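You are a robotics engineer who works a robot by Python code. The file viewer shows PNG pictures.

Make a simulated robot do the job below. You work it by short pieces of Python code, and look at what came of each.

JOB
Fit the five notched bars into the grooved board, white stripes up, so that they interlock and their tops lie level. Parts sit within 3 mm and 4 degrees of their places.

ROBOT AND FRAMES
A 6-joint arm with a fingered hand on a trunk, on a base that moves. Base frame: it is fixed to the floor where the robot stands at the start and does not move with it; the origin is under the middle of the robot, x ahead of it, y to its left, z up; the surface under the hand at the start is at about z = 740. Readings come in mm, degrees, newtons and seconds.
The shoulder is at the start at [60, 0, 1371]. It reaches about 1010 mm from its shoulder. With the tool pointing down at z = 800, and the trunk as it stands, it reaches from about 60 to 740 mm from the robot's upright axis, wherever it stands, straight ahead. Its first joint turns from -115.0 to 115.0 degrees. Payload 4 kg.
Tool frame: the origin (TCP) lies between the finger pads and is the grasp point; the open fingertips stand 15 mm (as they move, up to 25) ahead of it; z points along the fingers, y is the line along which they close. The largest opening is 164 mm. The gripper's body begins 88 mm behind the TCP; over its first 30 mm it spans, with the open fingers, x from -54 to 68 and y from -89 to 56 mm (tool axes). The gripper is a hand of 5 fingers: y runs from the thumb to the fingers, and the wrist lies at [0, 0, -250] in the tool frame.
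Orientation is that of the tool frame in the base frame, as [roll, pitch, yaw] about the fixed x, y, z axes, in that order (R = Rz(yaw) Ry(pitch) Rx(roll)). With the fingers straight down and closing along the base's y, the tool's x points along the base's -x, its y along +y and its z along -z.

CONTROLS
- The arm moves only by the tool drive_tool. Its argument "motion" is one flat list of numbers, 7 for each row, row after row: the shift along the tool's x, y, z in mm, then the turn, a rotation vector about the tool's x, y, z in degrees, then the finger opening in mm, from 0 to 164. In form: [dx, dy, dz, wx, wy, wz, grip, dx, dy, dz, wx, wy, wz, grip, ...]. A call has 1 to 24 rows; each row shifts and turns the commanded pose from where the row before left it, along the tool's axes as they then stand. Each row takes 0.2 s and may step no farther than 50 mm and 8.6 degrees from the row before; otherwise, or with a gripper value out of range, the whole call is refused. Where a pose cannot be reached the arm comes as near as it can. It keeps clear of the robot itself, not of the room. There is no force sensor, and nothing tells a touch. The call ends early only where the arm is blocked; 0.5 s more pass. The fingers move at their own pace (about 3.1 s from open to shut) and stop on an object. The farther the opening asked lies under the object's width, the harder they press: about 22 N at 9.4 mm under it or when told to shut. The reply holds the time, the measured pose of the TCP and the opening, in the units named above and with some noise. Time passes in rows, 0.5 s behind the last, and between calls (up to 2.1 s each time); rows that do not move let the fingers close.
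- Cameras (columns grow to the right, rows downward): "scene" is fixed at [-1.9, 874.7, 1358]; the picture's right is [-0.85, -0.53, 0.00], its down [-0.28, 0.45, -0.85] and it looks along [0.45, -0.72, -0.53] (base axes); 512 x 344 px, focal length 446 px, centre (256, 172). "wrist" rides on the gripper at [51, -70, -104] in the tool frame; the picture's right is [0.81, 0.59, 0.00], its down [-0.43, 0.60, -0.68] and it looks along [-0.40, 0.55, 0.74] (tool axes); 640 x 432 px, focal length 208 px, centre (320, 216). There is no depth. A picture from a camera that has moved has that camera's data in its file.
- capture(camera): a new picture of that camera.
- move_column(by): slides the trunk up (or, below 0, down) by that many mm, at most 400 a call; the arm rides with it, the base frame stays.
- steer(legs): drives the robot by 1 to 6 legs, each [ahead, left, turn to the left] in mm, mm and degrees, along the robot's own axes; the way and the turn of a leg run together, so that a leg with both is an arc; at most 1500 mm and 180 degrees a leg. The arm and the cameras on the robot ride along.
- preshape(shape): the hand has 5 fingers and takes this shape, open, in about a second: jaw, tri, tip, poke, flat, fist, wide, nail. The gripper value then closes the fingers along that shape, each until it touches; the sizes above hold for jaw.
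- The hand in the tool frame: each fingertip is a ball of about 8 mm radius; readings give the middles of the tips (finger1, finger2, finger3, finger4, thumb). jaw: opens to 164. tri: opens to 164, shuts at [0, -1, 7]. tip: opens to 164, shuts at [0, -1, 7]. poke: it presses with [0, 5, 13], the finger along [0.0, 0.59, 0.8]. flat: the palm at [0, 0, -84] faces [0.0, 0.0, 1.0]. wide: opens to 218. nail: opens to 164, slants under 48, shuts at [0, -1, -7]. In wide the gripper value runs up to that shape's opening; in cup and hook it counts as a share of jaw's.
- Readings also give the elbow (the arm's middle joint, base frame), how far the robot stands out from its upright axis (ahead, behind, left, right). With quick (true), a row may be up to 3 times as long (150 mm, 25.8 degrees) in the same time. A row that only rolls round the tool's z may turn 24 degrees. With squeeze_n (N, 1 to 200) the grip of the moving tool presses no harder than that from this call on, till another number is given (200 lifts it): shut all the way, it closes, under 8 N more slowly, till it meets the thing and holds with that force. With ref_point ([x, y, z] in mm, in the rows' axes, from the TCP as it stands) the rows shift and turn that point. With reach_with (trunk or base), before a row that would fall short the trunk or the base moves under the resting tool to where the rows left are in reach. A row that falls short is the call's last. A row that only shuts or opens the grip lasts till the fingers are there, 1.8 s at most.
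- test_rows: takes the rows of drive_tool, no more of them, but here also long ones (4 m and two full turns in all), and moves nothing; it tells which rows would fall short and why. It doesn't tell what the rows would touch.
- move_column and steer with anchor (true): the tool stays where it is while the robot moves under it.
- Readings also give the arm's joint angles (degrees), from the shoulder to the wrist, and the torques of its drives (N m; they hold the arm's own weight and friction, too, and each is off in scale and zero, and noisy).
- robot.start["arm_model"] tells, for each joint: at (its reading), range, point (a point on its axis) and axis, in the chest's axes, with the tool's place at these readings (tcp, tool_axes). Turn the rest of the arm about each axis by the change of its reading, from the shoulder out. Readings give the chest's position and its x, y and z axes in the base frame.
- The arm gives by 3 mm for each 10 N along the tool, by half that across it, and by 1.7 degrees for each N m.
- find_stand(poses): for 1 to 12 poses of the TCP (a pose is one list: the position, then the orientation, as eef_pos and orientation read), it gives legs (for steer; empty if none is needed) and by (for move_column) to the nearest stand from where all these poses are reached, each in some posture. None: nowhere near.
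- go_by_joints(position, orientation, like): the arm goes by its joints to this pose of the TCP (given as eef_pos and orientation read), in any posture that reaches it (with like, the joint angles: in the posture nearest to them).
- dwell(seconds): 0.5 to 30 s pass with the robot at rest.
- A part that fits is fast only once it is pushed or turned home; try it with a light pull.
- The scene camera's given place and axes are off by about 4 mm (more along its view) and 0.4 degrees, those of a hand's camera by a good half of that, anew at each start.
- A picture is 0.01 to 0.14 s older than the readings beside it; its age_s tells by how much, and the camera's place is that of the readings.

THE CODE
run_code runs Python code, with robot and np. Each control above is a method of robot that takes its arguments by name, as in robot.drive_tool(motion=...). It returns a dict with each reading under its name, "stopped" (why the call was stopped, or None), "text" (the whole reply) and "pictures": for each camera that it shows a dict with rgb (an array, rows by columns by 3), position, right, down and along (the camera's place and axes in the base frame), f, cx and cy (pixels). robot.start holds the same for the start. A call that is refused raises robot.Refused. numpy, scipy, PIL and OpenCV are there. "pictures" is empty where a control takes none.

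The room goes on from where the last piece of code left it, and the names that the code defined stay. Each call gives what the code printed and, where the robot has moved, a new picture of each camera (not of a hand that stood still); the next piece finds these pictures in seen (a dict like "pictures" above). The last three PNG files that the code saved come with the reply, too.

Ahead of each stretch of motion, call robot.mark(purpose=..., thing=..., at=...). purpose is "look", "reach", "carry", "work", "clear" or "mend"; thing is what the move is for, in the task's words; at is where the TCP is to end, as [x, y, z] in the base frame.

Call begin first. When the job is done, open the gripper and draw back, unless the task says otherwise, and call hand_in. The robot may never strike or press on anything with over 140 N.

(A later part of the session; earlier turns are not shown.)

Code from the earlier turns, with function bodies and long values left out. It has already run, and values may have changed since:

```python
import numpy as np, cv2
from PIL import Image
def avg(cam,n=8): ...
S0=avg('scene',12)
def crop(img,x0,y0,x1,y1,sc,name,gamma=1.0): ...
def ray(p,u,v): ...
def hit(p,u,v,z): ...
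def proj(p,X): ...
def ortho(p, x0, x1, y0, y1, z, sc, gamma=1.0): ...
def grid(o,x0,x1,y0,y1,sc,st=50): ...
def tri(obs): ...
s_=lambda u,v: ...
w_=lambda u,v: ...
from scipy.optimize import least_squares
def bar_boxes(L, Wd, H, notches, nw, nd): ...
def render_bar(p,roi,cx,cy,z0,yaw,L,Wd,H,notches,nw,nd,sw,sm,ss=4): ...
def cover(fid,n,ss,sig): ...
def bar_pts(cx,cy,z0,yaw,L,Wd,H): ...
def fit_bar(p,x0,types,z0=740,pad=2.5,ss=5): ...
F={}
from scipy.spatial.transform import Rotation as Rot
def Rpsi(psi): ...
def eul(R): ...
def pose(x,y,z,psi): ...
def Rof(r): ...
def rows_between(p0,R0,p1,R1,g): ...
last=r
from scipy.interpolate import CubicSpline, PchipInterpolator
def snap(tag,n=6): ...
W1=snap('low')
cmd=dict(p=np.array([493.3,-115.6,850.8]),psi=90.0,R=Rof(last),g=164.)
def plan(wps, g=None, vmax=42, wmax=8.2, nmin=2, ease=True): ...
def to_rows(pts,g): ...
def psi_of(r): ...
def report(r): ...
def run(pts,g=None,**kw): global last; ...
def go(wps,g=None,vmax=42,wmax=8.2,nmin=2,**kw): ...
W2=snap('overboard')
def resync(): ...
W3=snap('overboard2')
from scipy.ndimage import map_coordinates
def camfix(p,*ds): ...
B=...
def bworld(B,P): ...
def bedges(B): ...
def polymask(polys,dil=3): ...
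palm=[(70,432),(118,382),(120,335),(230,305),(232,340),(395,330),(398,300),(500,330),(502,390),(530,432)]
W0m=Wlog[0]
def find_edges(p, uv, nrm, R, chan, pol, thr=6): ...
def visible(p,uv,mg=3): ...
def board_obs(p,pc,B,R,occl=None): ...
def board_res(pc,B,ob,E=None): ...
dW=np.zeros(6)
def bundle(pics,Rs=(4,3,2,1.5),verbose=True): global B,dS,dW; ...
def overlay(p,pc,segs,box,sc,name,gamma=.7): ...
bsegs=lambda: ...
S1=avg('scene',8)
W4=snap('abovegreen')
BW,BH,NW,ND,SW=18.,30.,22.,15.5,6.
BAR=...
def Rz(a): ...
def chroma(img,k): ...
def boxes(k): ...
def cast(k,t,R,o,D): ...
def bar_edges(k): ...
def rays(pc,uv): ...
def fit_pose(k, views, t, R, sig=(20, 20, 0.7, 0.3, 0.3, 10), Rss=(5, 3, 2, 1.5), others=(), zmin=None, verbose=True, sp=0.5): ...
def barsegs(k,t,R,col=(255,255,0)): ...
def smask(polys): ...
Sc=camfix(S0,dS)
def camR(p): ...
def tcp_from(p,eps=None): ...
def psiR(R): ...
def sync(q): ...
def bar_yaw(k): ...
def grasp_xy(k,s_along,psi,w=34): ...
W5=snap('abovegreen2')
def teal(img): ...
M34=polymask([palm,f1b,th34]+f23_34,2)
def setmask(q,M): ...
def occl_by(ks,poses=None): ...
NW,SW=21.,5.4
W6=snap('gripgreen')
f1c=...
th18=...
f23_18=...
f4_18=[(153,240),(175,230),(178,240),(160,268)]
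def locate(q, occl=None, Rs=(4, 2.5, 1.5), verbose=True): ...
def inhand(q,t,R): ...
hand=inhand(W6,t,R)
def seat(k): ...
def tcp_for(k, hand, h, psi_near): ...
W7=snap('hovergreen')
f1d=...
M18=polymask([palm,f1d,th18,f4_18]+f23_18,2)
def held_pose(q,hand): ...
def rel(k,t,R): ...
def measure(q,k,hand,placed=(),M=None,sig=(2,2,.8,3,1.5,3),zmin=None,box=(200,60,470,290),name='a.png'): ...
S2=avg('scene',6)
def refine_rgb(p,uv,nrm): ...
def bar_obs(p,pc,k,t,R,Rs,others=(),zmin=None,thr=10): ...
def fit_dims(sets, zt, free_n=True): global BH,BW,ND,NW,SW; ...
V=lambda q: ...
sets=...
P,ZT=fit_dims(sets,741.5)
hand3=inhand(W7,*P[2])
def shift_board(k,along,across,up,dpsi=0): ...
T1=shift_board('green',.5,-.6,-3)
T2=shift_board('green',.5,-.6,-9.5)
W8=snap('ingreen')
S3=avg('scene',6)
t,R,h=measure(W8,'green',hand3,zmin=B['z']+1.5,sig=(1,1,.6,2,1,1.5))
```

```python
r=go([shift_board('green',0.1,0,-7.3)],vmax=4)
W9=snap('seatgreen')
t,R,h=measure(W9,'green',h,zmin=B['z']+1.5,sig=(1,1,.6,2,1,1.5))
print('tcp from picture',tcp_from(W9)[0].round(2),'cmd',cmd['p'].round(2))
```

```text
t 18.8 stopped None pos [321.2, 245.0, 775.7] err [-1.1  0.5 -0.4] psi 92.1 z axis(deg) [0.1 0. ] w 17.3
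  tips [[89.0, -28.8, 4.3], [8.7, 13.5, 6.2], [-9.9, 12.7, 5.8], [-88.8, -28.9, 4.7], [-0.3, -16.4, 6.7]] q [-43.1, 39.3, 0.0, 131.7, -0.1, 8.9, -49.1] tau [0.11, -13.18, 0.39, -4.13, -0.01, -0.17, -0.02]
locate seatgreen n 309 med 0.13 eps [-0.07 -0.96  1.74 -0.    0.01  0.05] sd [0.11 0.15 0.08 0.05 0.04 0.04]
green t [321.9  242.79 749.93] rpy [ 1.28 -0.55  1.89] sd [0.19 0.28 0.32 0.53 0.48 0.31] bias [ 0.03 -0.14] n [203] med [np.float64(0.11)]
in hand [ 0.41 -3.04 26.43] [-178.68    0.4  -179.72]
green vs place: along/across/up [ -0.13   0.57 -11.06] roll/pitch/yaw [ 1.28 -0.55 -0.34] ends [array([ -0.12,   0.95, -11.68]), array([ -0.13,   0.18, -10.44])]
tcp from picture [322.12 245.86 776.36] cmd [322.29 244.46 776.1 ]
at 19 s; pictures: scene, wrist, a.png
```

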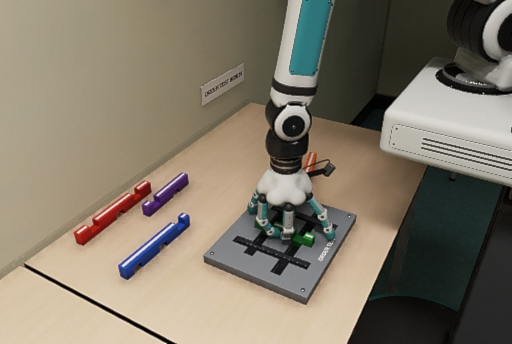

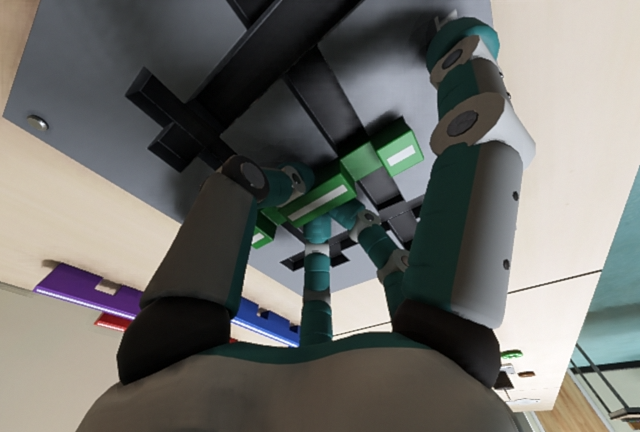

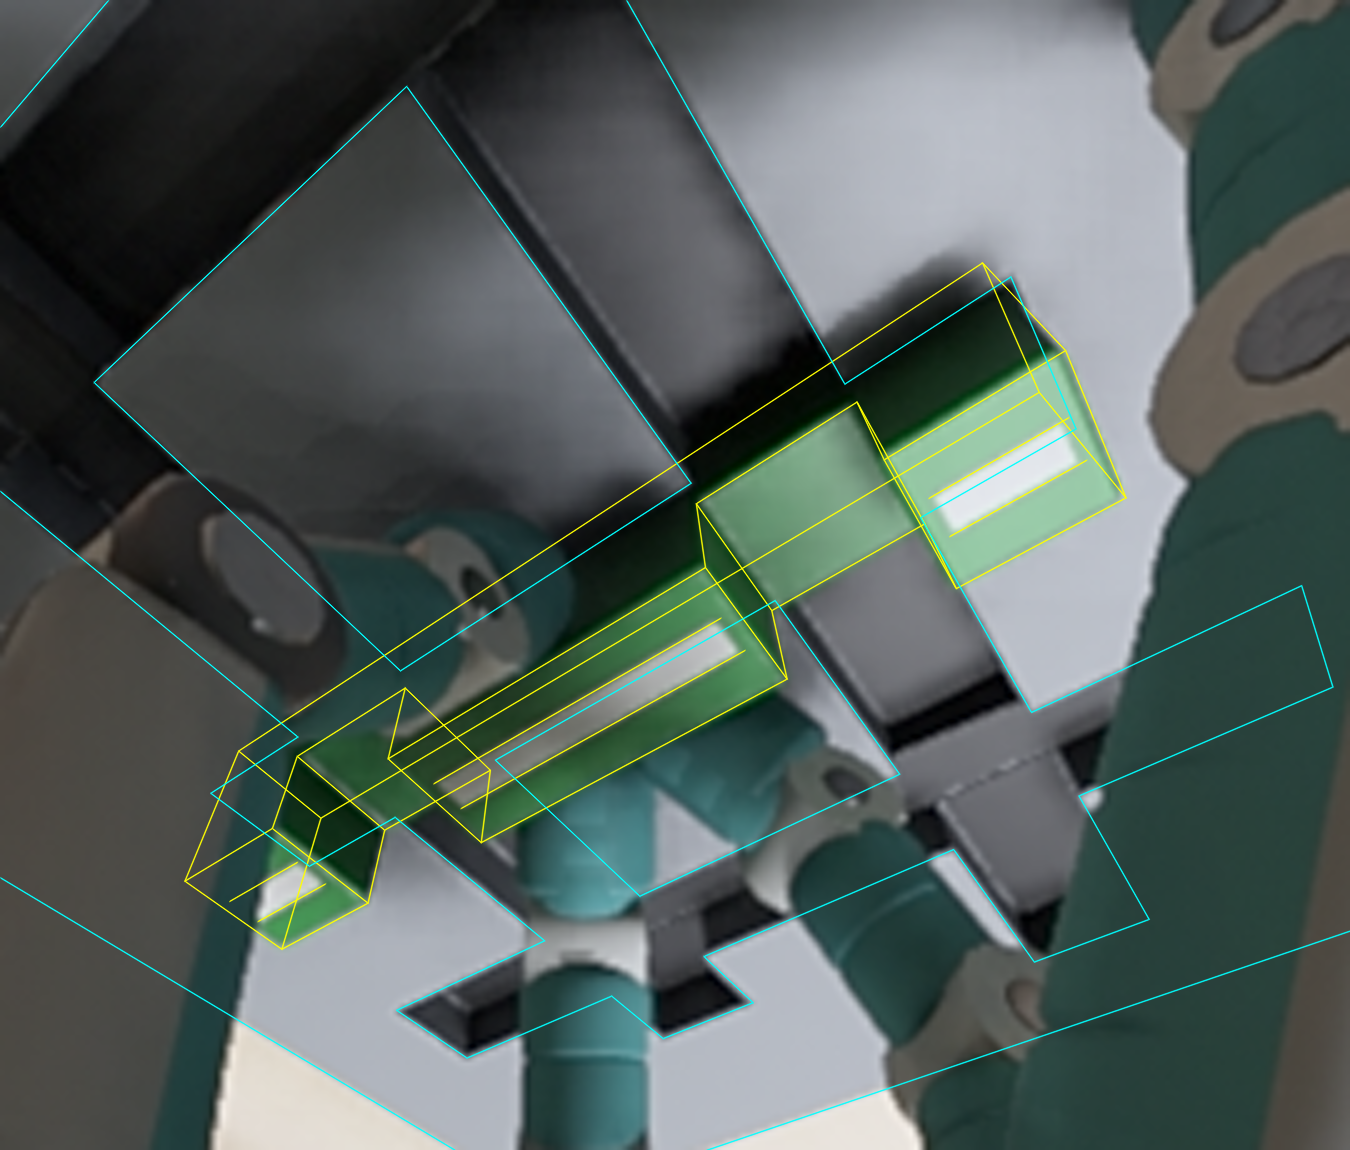

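```python
sync(W9); BAR['green'].update(t=t,R=R)
p=cmd['p'].copy(); ps=cmd['psi']
robot.mark(purpose='clear',thing='green notched bar',at=[float(p[0]),float(p[1]),805])
up=plan([(p[0],p[1],806,ps)],vmax=16,nmin=3)
r=run(np.vstack([[[*p,ps]],up]),g=34)
W10=snap('leftgreen'); S4=avg('scene',6); setmask(W10,M34|M18)
pc=locate(W10,occl_by(['green']))
c,y=seat('green'); t,R=fit_pose('green',[(W10,pc)],c+[0,0,-12],Rz(y),sig=(1,1,2,1,1,1),zmin=B['z']+1.5); rel('green',t,R)
BAR['green'].update(t=t,R=R)
overlay(W10,pc,barsegs('green',t,R)+[(a,b,(0,255,255)) for a,b in bsegs()],(200,40,470,270),5,'a.png')
```

```text
sync [321.84 245.6  776.16] 92.18 [ 0.15 -0.03]
t 20.8 stopped None pos [319.9, 242.9, 807.5] err [-1.9 -2.7  1.5] psi 92.1 z axis(deg) [0.1 0. ] w 35.0
  tips [[111.6, -36.1, -10.2], [15.1, 20.4, 6.3], [-15.1, 21.1, 6.4], [-111.1, -36.1, -9.5], [-0.4, -25.3, 6.3]] q [-43.0, 33.6, 0.0, 133.8, 0.0, 12.4, -49.2] tau [0.14, -12.3, 0.38, -5.34, 0.09, 0.05, -0.05]
locate leftgreen n 303 med 0.15 eps [-0.4  -0.55  0.51 -0.06  0.08 -0.02] sd [0.15 0.18 0.09 0.06 0.04 0.04]
green t [321.58 241.98 749.66] rpy [ 0.17 -0.4   1.94] sd [0.25 0.4  0.7  0.58 0.6  0.35] bias [ 0.08 -0.1 ] n [139] med [np.float64(0.1)]
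green vs place: along/across/up [ -0.48  -0.23 -11.33] roll/pitch/yaw [ 0.17 -0.4  -0.29] ends [array([ -0.48,   0.1 , -11.78]), array([ -0.48,  -0.56, -10.88])]
at 21 s; pictures: scene, wrist, a.png
```

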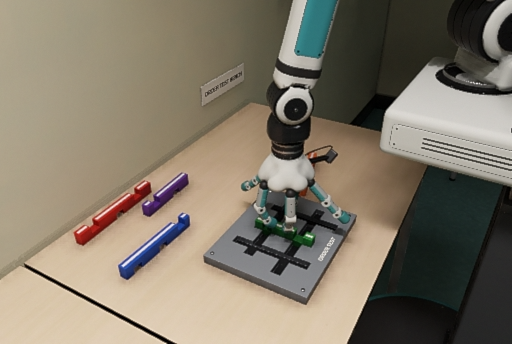

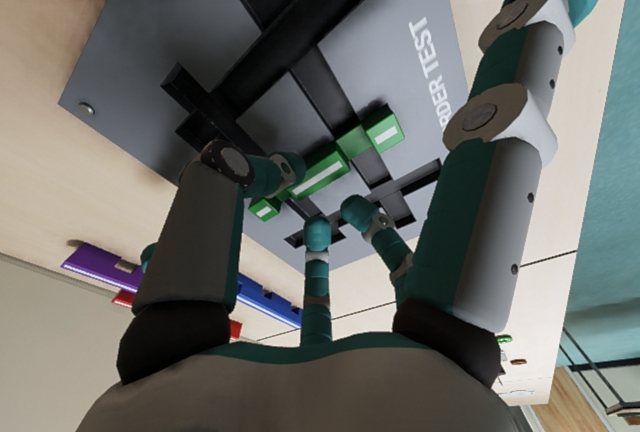

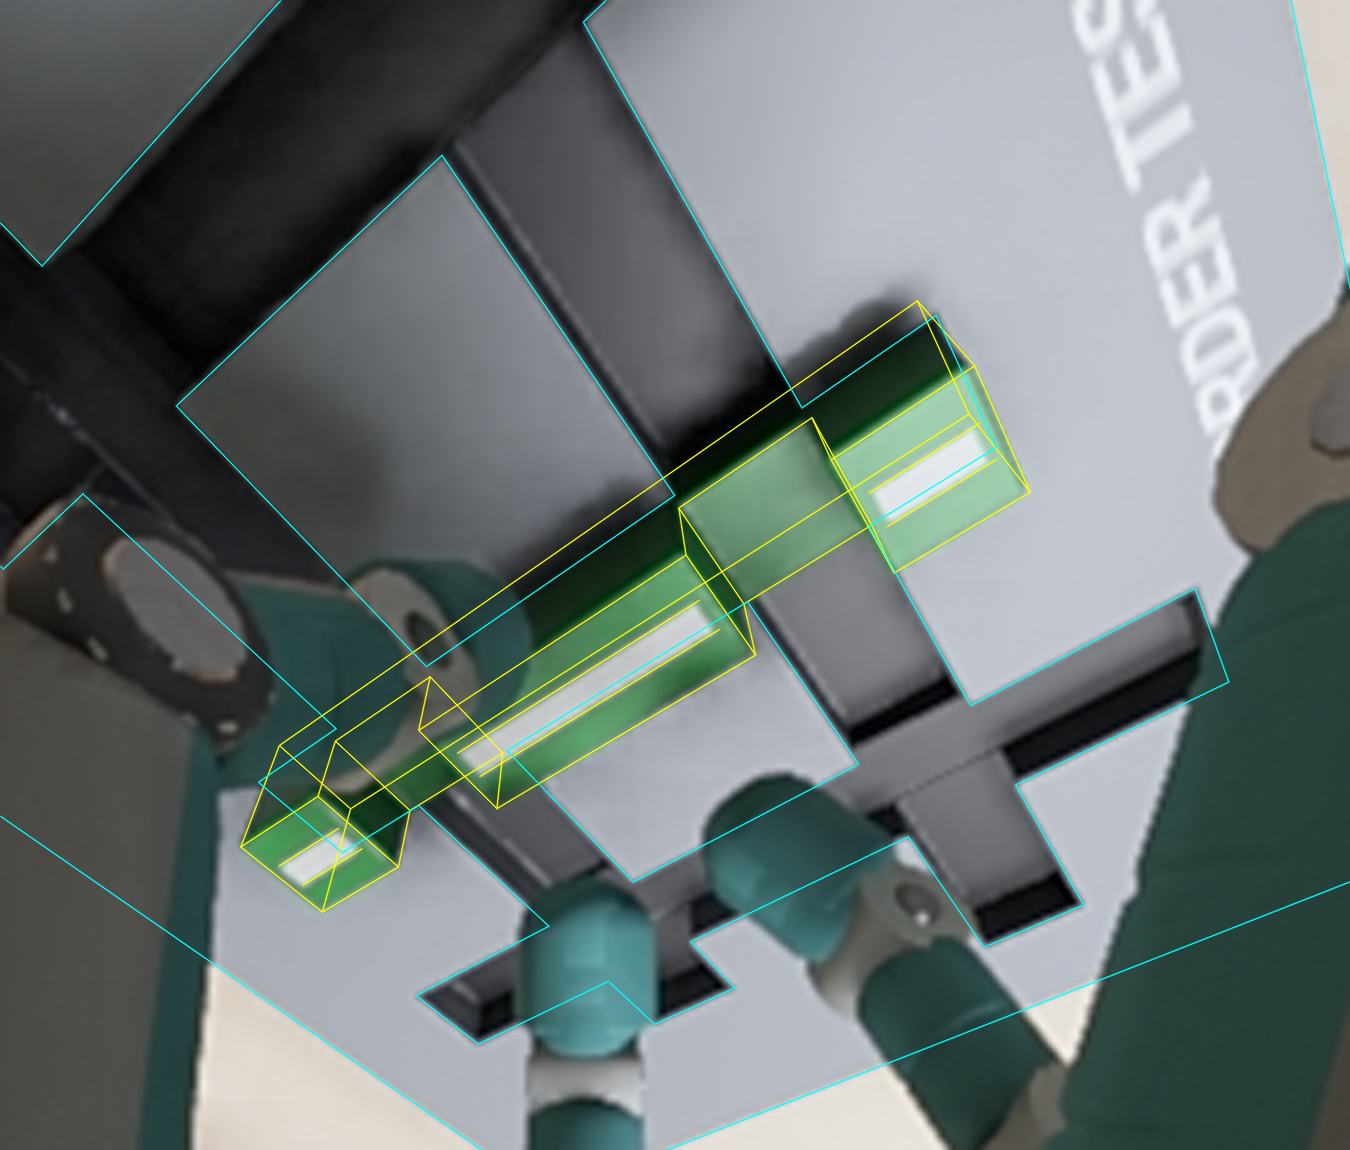

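```python
print(last['text'])
for k_,(t_,R_) in zip(['red','blue','purple','orange'],P[3:]): BAR[k_].update(t=t_,R=R_)
w0=V(W0m)[1]; s_=lambda u,v:(190+u/12,50+v/12); w_=lambda u,v:(30+u/5,90+v/5)
print('sign tr',tri([(Sc,s_(647,152)),(w0,w_(50,163))]))
print('sign br',tri([(Sc,s_(648,372)),(w0,w_(248,92))]))
print('sign bl',tri([(Sc,s_(150,677)),(w0,w_(963,582))]))
o=ortho(Sc,640,820,-350,600,ZT,1.5,0.8); o2=ortho(w0,640,820,-350,600,ZT,1.5,0.8); o3=ortho(V(W1)[1],640,820,-350,600,ZT,1.5,0.8)
Image.fromarray(np.vstack([grid(a,640,820,-350,600,1.5,50) for a in(o,o2,o3)])).save('a.png')
print('skirting',hit(Sc,1060/3,372/3,95),hit(Sc,1128/3,283/3,95),hit(Sc,1122/3,325/3,0),hit(Sc,1082/3,376/3,0))
# hand outline with rings of radius 50/60/70 at some heights
p,Rt=tcp_from(W10); segs=[]
for zz,rad in((-45,60),(-100,56),(-250,60)):
    a=np.radians(np.arange(0,361,15)); Q=p+np.stack([rad*np.cos(a),rad*np.sin(a),zz+0*a],1)@Rt.T
    segs+=[(Q[i],Q[i+1]) for i in range(len(Q)-1)]
overlay(S4,Sc,segs,(220,50,370,250),6,'b.png')
```

```text
time_s: 20.8
eef_pos: [319.9, 242.9, 807.5]
orientation: [-180.0, 0.1, -177.9]
gripper_width: 35.0
shape: tri
fingertips: [[111.6, -36.1, -10.2], [15.1, 20.4, 6.3], [-15.1, 21.1, 6.4], [-111.1, -36.1, -9.5], [-0.4, -25.3, 6.3]]
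joint angles: [-43.0, 33.6, 0.0, 133.8, 0.0, 12.4, -49.2]
joint torques: [0.14, -12.3, 0.38, -5.34, 0.09, 0.05, -0.05]
elbow: [227.2, 155.9, 1444.4]
joints allow a turn about the tool's z of: [220.0, -120.0]
trunk travel left (down, up): [-699.0, 291.0]
robot x, y, heading: [-1.3, 1.1, 0.1]
stands out: [446.0, 308.0, 308.0, 308.0]
chest position: [1.2, 1.7, 1172.1]
chest axes: [[1.0, 0.0, -0.0008], [0.0, 1.0, -0.0019], [0.0008, 0.0019, 1.0]]
sign tr (array([ 779.9, -315.9,  884.8]), [array([0.2, 0.3]), array([-0.6,  0.7])])
sign br (array([ 782.8, -317.8,  821.7]), [array([0., 0.]), array([-0.,  0.])])
sign bl (array([772.1, -76.9, 822.1]), [array([0.2, 0.2]), array([-0.2,  0.3])])
skirting [  825.77807048 -1650.61388293    95.        ] [  865.28556212 -2204.77289349    95.        ] [  854.17035245 -2168.17701278     0.        ] [  837.50307216 -1846.90842233     0.        ]
at 21 s; pictures: a.png, b.png
```

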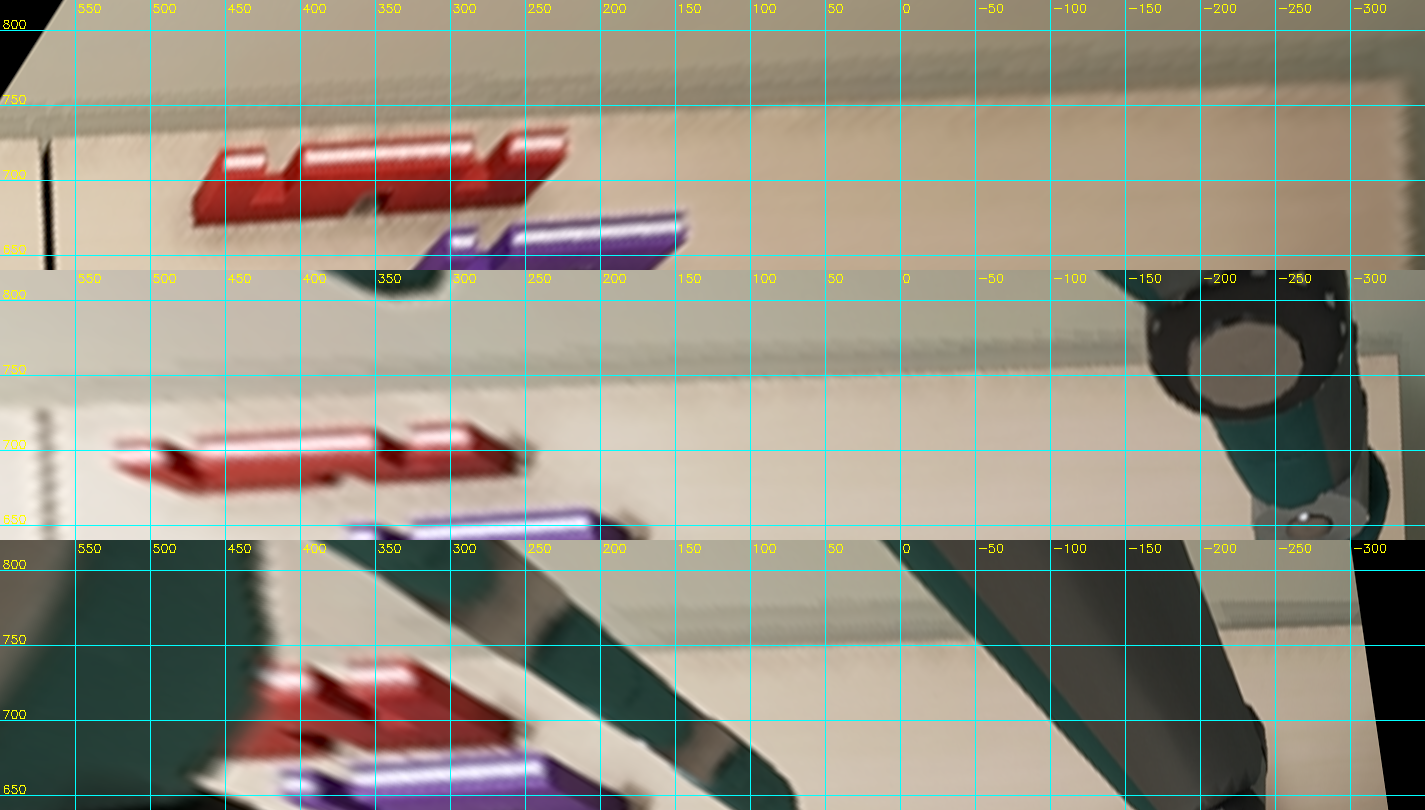

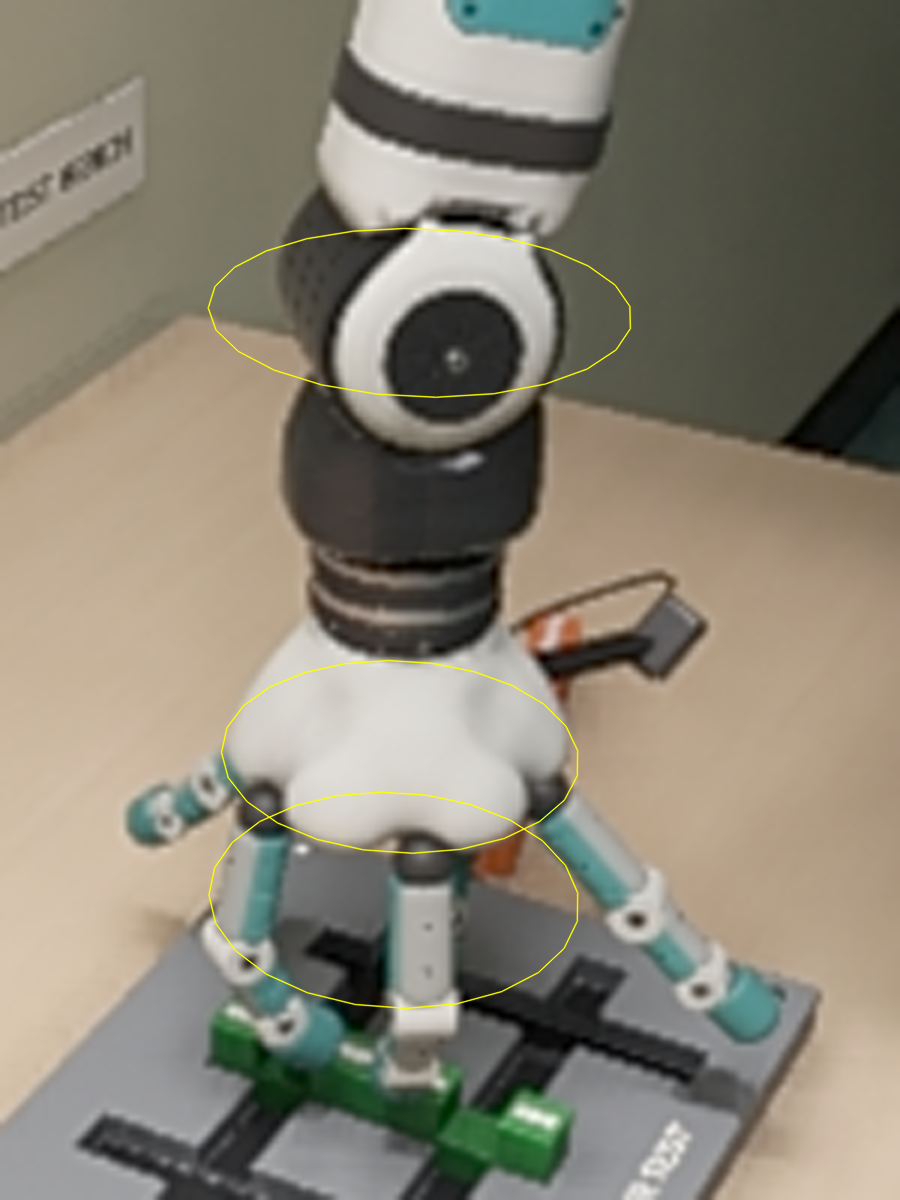

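```python
sync(W10)
psi=bar_yaw('red')-90; gp=grasp_xy('red',33,psi); print(gp,psi)
robot.mark(purpose='reach',thing='red notched bar',at=[float(gp[0]),float(gp[1]),773])
pts=plan([(420,290,828,66),(600,372,824,16),(gp[0]-9,gp[1],799,psi)],vmax=40)
print(robot.test_rows(motion=to_rows(pts,34))['text'])
r=run(pts,g=34); print(r['text'])
W11=snap('abovered'); S5=avg('scene',6); setmask(W11,M34|M18)
pc=locate(W11)
t,R=fit_pose('red',[(W11,pc)],BAR['red']['t'],BAR['red']['R'],sig=(3,3,1,.3,.3,2),others=['purple'])
overlay(W11,pc,barsegs('red',t,R),(150,30,500,300),4,'a.png')
```

```text
sync [320.61 243.96 807.46] 92.25 [0.11 0.08]
[684.04193778 395.91472588] 3.1882552280830794
every row is in reach
fingertips at the last pose, as now bent (base frame): [[633.0, 506.0, 809.0], [695.0, 412.0, 793.0], [697.0, 382.0, 791.0], [645.0, 282.0, 808.0], [650.0, 395.0, 793.0]]
t 24.6 stopped None pos [675.0, 397.0, 798.2] err [-0.   1.1 -0.8] psi 3.4 z axis(deg) [-0.01  0.1 ] w 35.0
  tips [[111.6, -36.1, -10.2], [15.1, 20.4, 6.3], [-15.1, 21.1, 6.4], [-111.1, -36.1, -9.5], [-0.4, -25.3, 6.3]] q [-32.8, 78.3, 0.0, 39.7, 0.1, 61.8, 29.3] tau [-0.3, -23.83, 0.11, -13.37, 0.08, -0.08, -0.03]
time_s: 24.6
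eef_pos: [675.0, 397.0, 798.2]
orientation: [-180.0, -0.1, 93.4]
gripper_width: 35.0
shape: tri
fingertips: [[111.6, -36.1, -10.2], [15.1, 20.4, 6.3], [-15.1, 21.1, 6.4], [-111.1, -36.1, -9.5], [-0.4, -25.3, 6.3]]
joint angles: [-32.8, 78.3, 0.0, 39.7, 0.1, 61.8, 29.3]
joint torques: [-0.3, -23.83, 0.11, -13.37, 0.08, -0.08, -0.03]
elbow: [354.1, 193.3, 1204.5]
joints allow a turn about the tool's z of: [140.0, -200.0]
trunk travel left (down, up): [-699.0, 291.0]
robot x, y, heading: [-1.3, 1.1, 0.1]
stands out: [737.0, 308.0, 520.0, 308.0]
chest position: [2.7, 2.3, 1172.4]
chest axes: [[1.0, 0.0, -0.0021], [0.0, 1.0, -0.0024], [0.0021, 0.0024, 1.0]]
red t [679.18 364.12 743.33] rpy [ 7.00e-02 -1.80e-01  9.34e+01] sd [0.14 0.35 0.66 0.22 0.26 0.17] bias [0.03 0.09] n [241] med [np.float64(0.07)]
at 25 s; pictures: scene, wrist, a.png
```

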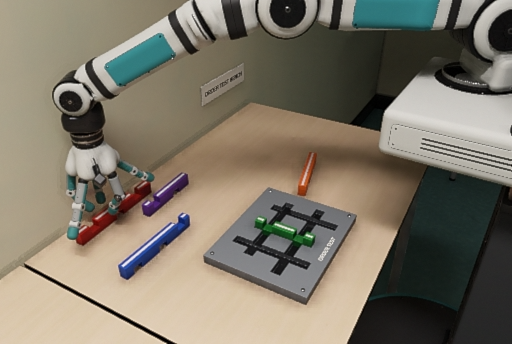

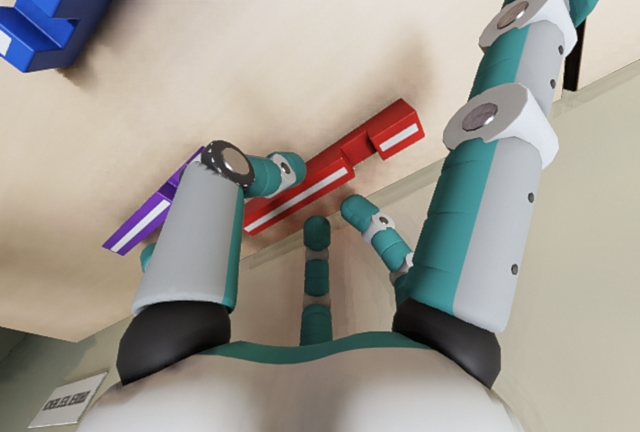

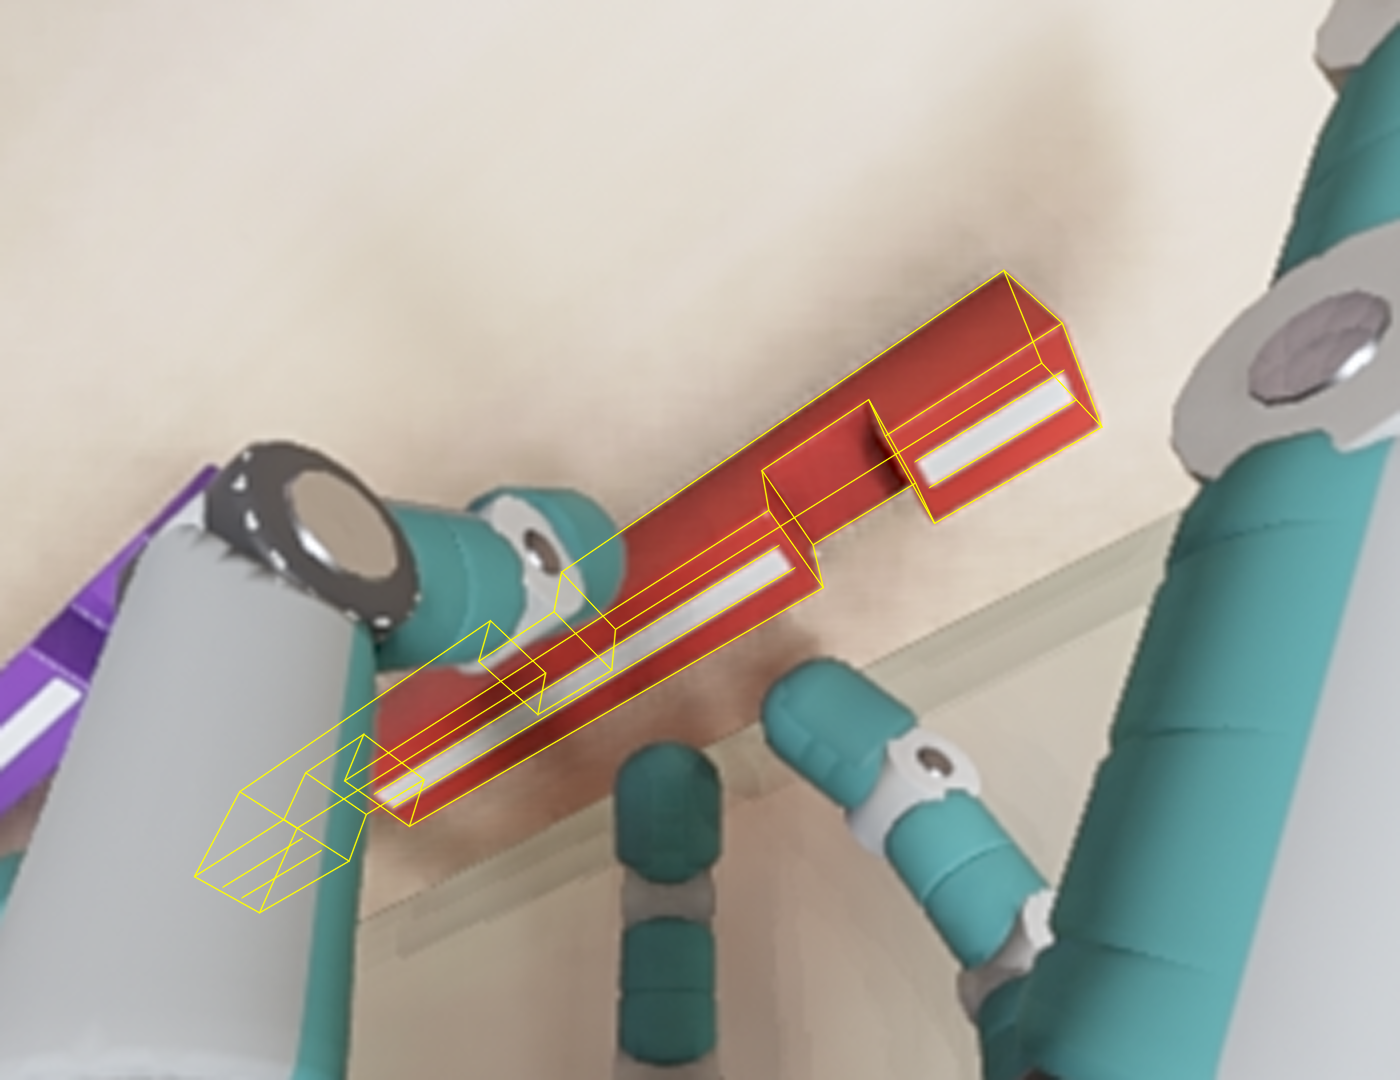

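```python
t,R=fit_pose('red',[(W11,pc)],np.r_[t[:2],742.3],Rz(93.3),sig=(3,3,.4,.1,.1,2),others=['purple'])
BAR['red'].update(t=t,R=R); cmd['p']=tcp_from(W11)[0]; print(cmd['p'])
psi=bar_yaw('red')-90; gp=grasp_xy('red',33,psi)
pts=plan([(gp[0],gp[1],790,psi),(*gp,771.8,psi)],vmax=12,nmin=3)
r=run(np.vstack([pts,pts[-1:],pts[-1:]]),g=[34]*(len(pts)+1)+[0])
W12=snap('gripred'); setmask(W12,M18|polymask([f1c],2)); W12['eps']=np.zeros(6); pc=V(W12)[1]
t,R=fit_pose('red',[(W12,pc)],t,R,sig=(3,3,1,3,.5,2),others=['purple']); hand=inhand(W12,t,R)
overlay(W12,pc,barsegs('red',t,R),(150,30,500,300),4,'a.png')
```

```text
red t [679.48 364.19 742.74] rpy [ 3.000e-02 -3.000e-02  9.331e+01] sd [0.11 0.21 0.36 0.1  0.1  0.09] bias [-0.06  0.11] n [242] med [np.float64(0.1)]
[674.63223018 398.70020059 799.13909216]
t 27.1 stopped None pos [680.6, 395.3, 771.6] err [ 1.  -2.  -0.2] psi 3.4 z axis(deg) [-0.01  0.1 ] w 19.5
  tips [[111.2, -36.3, -9.2], [7.7, 14.3, 6.5], [-8.4, 13.1, 6.4], [-110.0, -35.8, -8.9], [-0.4, -16.7, 5.7]] q [-32.4, 83.4, 0.0, 33.8, 0.1, 62.6, 29.0] tau [0.23, -24.16, 0.19, -13.73, 0.11, -0.16, 0.0]
red t [678.38 362.7  741.86] rpy [-0.12 -0.13 94.08] sd [0.13 0.34 0.55 0.27 0.31 0.21] bias [ 0.05 -0.02] n [260] med [np.float64(0.08)]
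in hand [-32.67  -4.2   28.34] [ 1.7987e+02  6.0000e-02 -7.0000e-01]
at 27 s; pictures: scene, wrist, a.png
```

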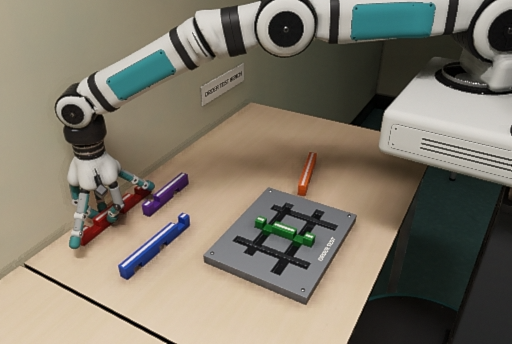

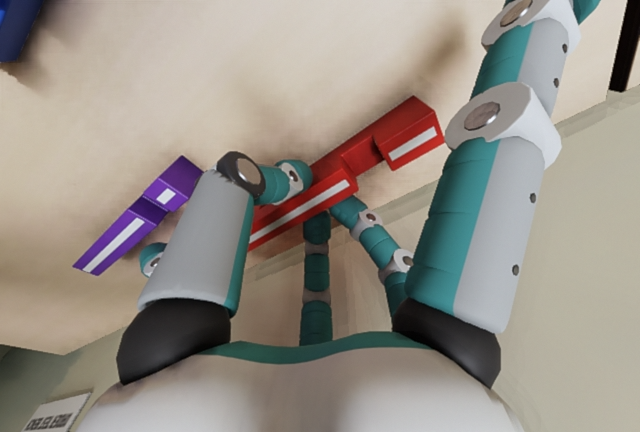

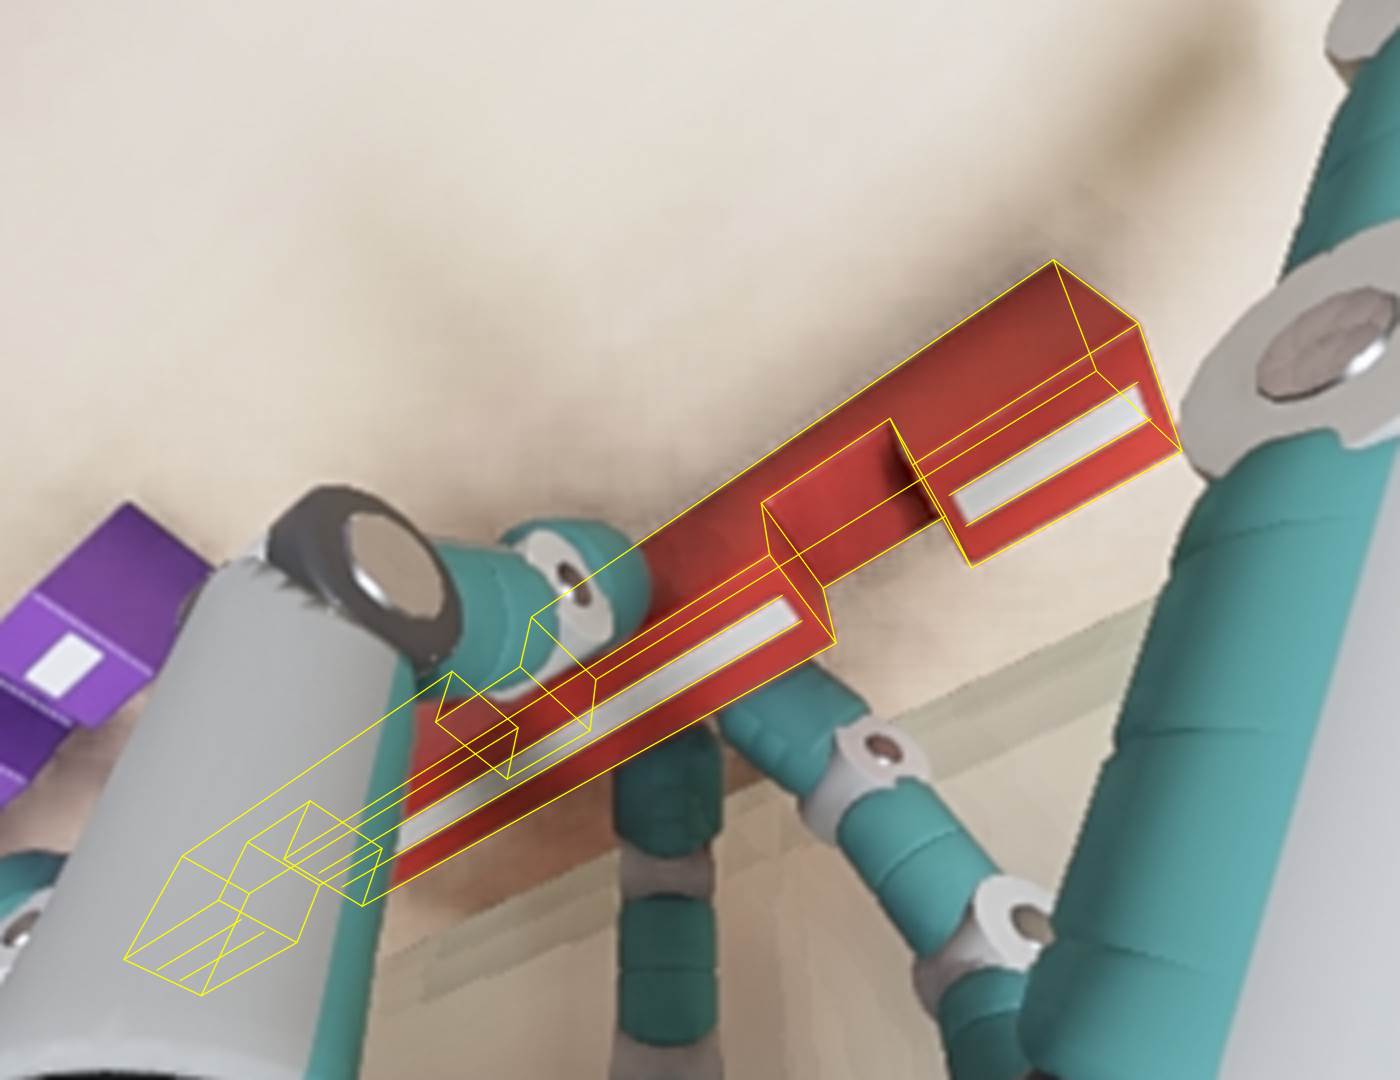

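```python
T=tcp_for('red',hand,25,182); print(T)
robot.mark(purpose='carry',thing='red notched bar',at=[float(T[0]),float(T[1]),float(T[2]-36.5)])
p=cmd['p']; ps=cmd['psi']
r=go([(p[0]-1,p[1],790,ps),(p[0]-12,p[1]-4,818,ps+1),(p[0]-45,p[1]-18,832,ps+10)],vmax=22)
W13=snap('liftred'); setmask(W13,M18); W13['eps']=np.zeros(6); pc=V(W13)[1]
t,R=fit_pose('red',[(W13,pc)],*held_pose(W13,hand),sig=(2,2,1,4,4,2),Rss=(8,5,3,2,1.5)); hand2=inhand(W13,t,R)
overlay(W13,pc,barsegs('red',t,R),(150,30,500,300),4,'a.png')
S6=avg('scene',6); overlay(S6,Sc,barsegs('red',t,R),(60,120,200,240),8,'b.png')
```

```text
[283.84914574 205.97330851 814.32806889 181.53536916]
t 28.7 stopped None pos [633.1, 376.0, 832.4] err [-1.5 -3.3  0.4] psi 13.1 z axis(deg) [-0.02  0.1 ] w 19.8
  tips [[95.7, -30.5, 3.2], [7.2, 12.9, 5.2], [-7.4, 13.6, 6.1], [-95.3, -30.3, 3.1], [-0.4, -16.7, 5.7]] q [-33.1, 64.0, 0.0, 62.3, 0.2, 53.5, 19.8] tau [0.58, -22.48, 0.21, -13.41, 0.1, 0.02, 0.03]
red t [638.23 345.45 803.71] rpy [ -1.02  -2.9  103.55] sd [0.16 0.41 0.64 0.31 0.39 0.26] bias [0.13 0.02] n [219] med [np.float64(0.08)]
in hand [-31.44  -3.75  29.08] [179.01   2.8   -0.36]
at 29 s; pictures: scene, wrist, a.png, b.png
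```

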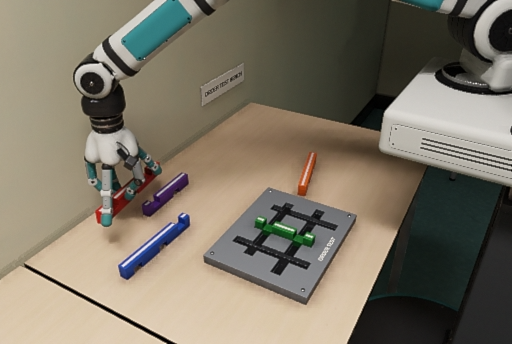

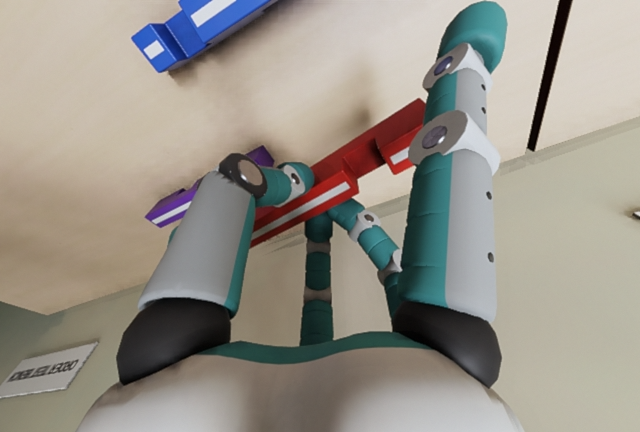

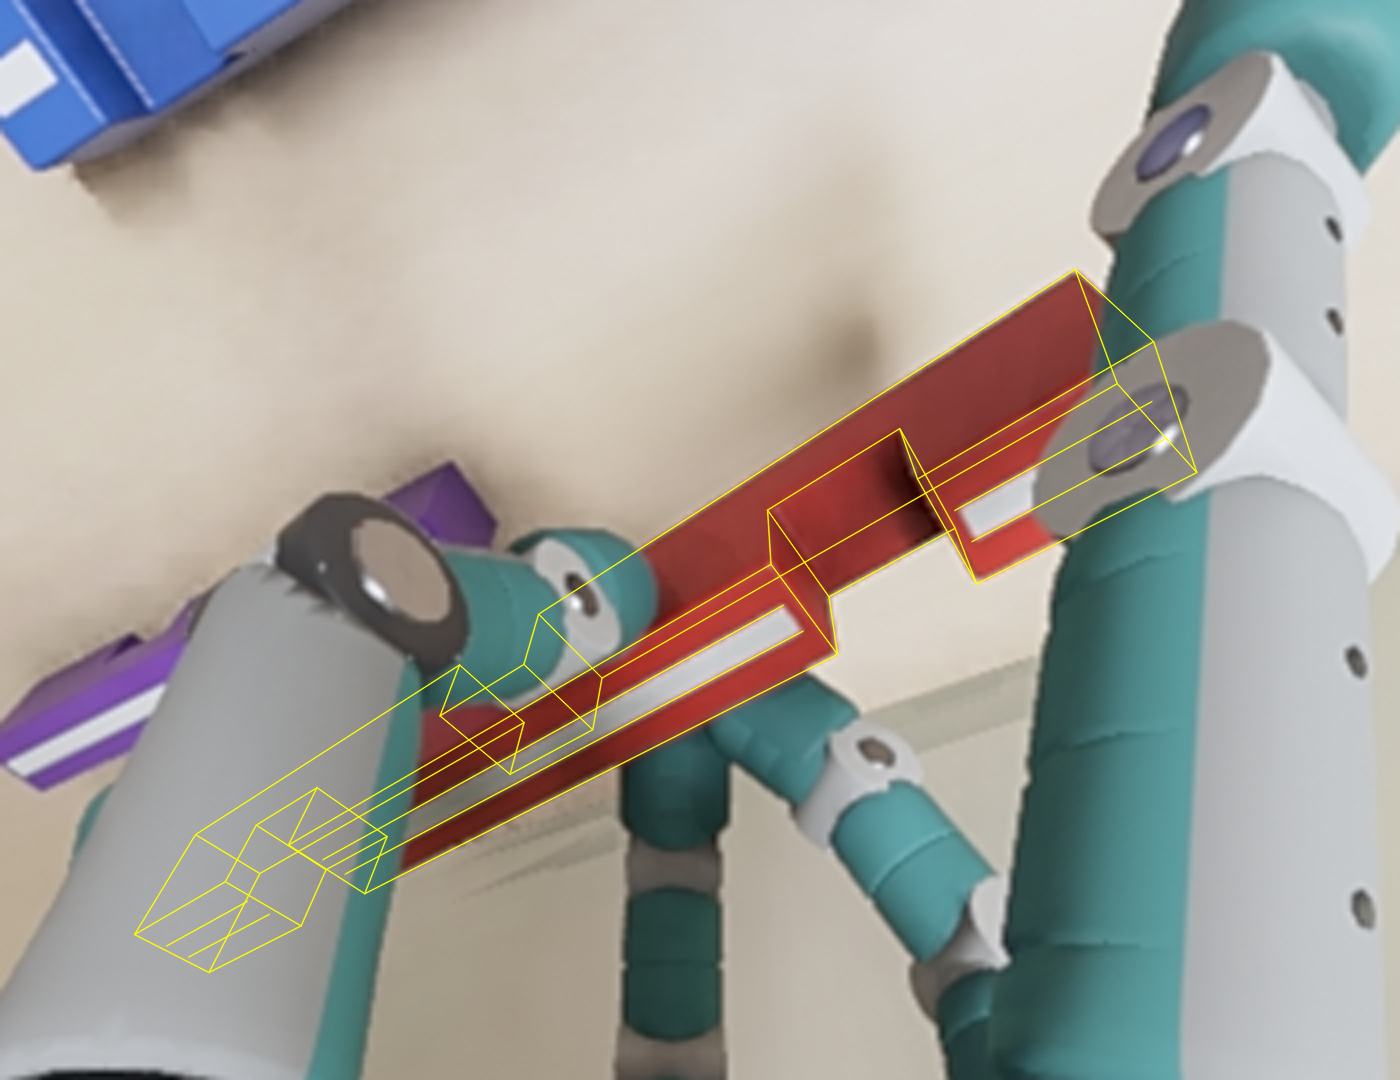

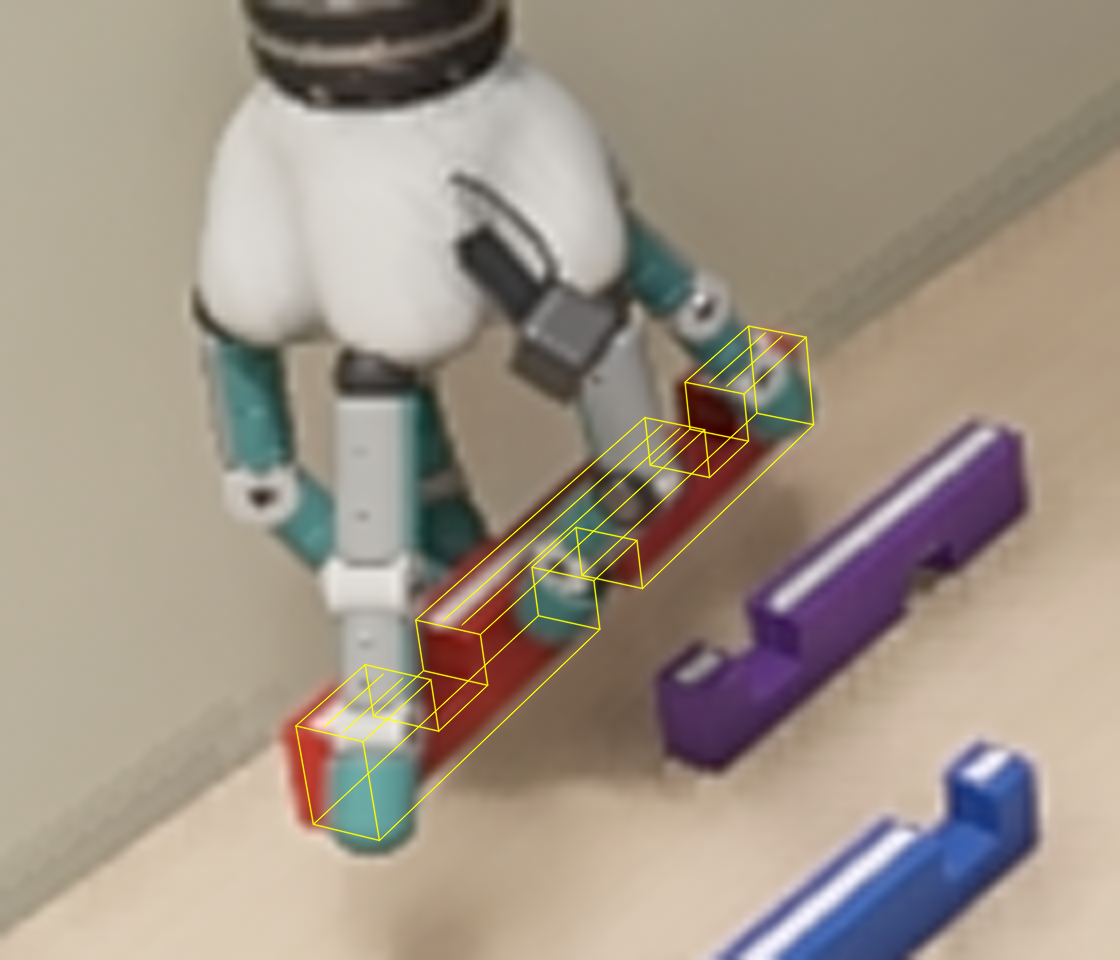

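```python
cmd['tilt']=np.zeros(2)
def R6(q): return Rpsi(q[3])@Rot.from_rotvec([q[4],q[5],0],degrees=True).as_matrix()
def six(p,R,near):
    so=least_squares(lambda v:Rot.from_matrix(R6([0,0,0,*v]).T@R).as_rotvec(degrees=True),[near,0,0]); return np.r_[p,so.x]
def cur(): return np.r_[cmd['p'],cmd['psi'],cmd['tilt']]
def plan(wps,vmax=42,wmax=8.2,nmin=2,ease=True):
    P=np.array([cur()]+[np.r_[w,cmd['tilt']] if len(w)==4 else np.array(w) for w in wps],float)
    cost=lambda d:np.maximum(np.linalg.norm(d[:,:3],axis=1)/vmax,np.linalg.norm(d[:,3:],axis=1)/wmax)
    t=np.r_[0,np.cumsum(cost(np.diff(P,axis=0))+1e-6)]
    Q=PchipInterpolator(t,P)(np.linspace(0,t[-1],600)) if len(P)>2 else np.linspace(P[0],P[1],600)
    sarc=np.r_[0,np.cumsum(cost(np.diff(Q,axis=0))+1e-9)]; n=nmin
    while True:
        v=np.ones(n)
        if ease and n>=3: v[0]=.55; v[-1]=.45
        if ease and n>=7: v[0]=.4; v[1]=.8; v[-2]=.7; v[-1]=.3
        if v.sum()>=sarc[-1]: break
        n+=1
    ss=np.cumsum(v)/v.sum()*sarc[-1]
    return np.stack([np.interp(ss,sarc,Q[:,i]) for i in range(6)],1)
def to_rows(pts,g):
    p,R=cmd['p'].copy(),cmd['R'].copy(); rows=[]
    for q,gg in zip(pts,np.broadcast_to(g,len(pts))):
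        R1=R6(q); rows+=rows_between(p,R,q[:3],R1,gg); p,R=np.array(q[:3]),R1
    return rows
def run(pts,g=None,**kw):
    global last
    g=cmd['g'] if g is None else g
    pts=np.array(pts,float); assert len(pts)<=24,len(pts)
    rows=to_rows(pts,g); tx=robot.test_rows(motion=rows)['text']; assert tx.startswith('every row'),tx
    r=robot.drive_tool(motion=rows,**kw); last=r
    cmd.update(p=pts[-1,:3].copy(),psi=pts[-1,3],tilt=pts[-1,4:].copy(),R=R6(pts[-1]),g=float(np.ravel(g)[-1]))
    report(r)
    if r['stopped'] or 'out of reach' in r['text']: print(r['text'])
    return r
def tcp_for(k,hand,h,near,level=True):
    c,y=seat(k); th,Rh=hand; Rt=Rz(y)@Rh.T
    return six(c+[0,0,h]-Rt@th,Rt,near)
T=tcp_for('red',hand2,26,182); print(T.round(2))
c0=cur(); mid=(c0+T)/2; mid[2]=840; mid[1]+=8
pre=T+(c0-T)*.08; pre[2]=T[2]+12
pts=plan([mid,pre,T],wmax=8.45); print(len(pts))
r=run(pts)
W14=snap('hoverred'); S7=avg('scene',6)
crop(W14['rgb'],0,0,640,432,2,'a.png',.7); crop(S7['rgb'],200,150,370,310,6,'b.png',.8)
```

```text
[284.03 205.8  814.43 181.9    0.98  -2.81]
22
t 33.7 stopped None pos [284.6, 201.2, 814.5] err [ 0.6 -4.6  0.1] psi 181.37 z axis(deg) [0.74 2.52] w 18.0
  tips [[95.7, -30.5, 3.2], [8.6, 11.5, 6.6], [-9.1, 10.6, 6.1], [-95.3, -30.3, 3.1], [0.8, -17.8, 7.2]] q [-40.5, 29.0, 0.0, 144.3, 18.8, 4.6, -159.7] tau [0.56, -11.34, 0.13, -4.17, -0.05, -0.09, -0.02]
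at 34 s; pictures: scene, wrist, a.png, b.png
```

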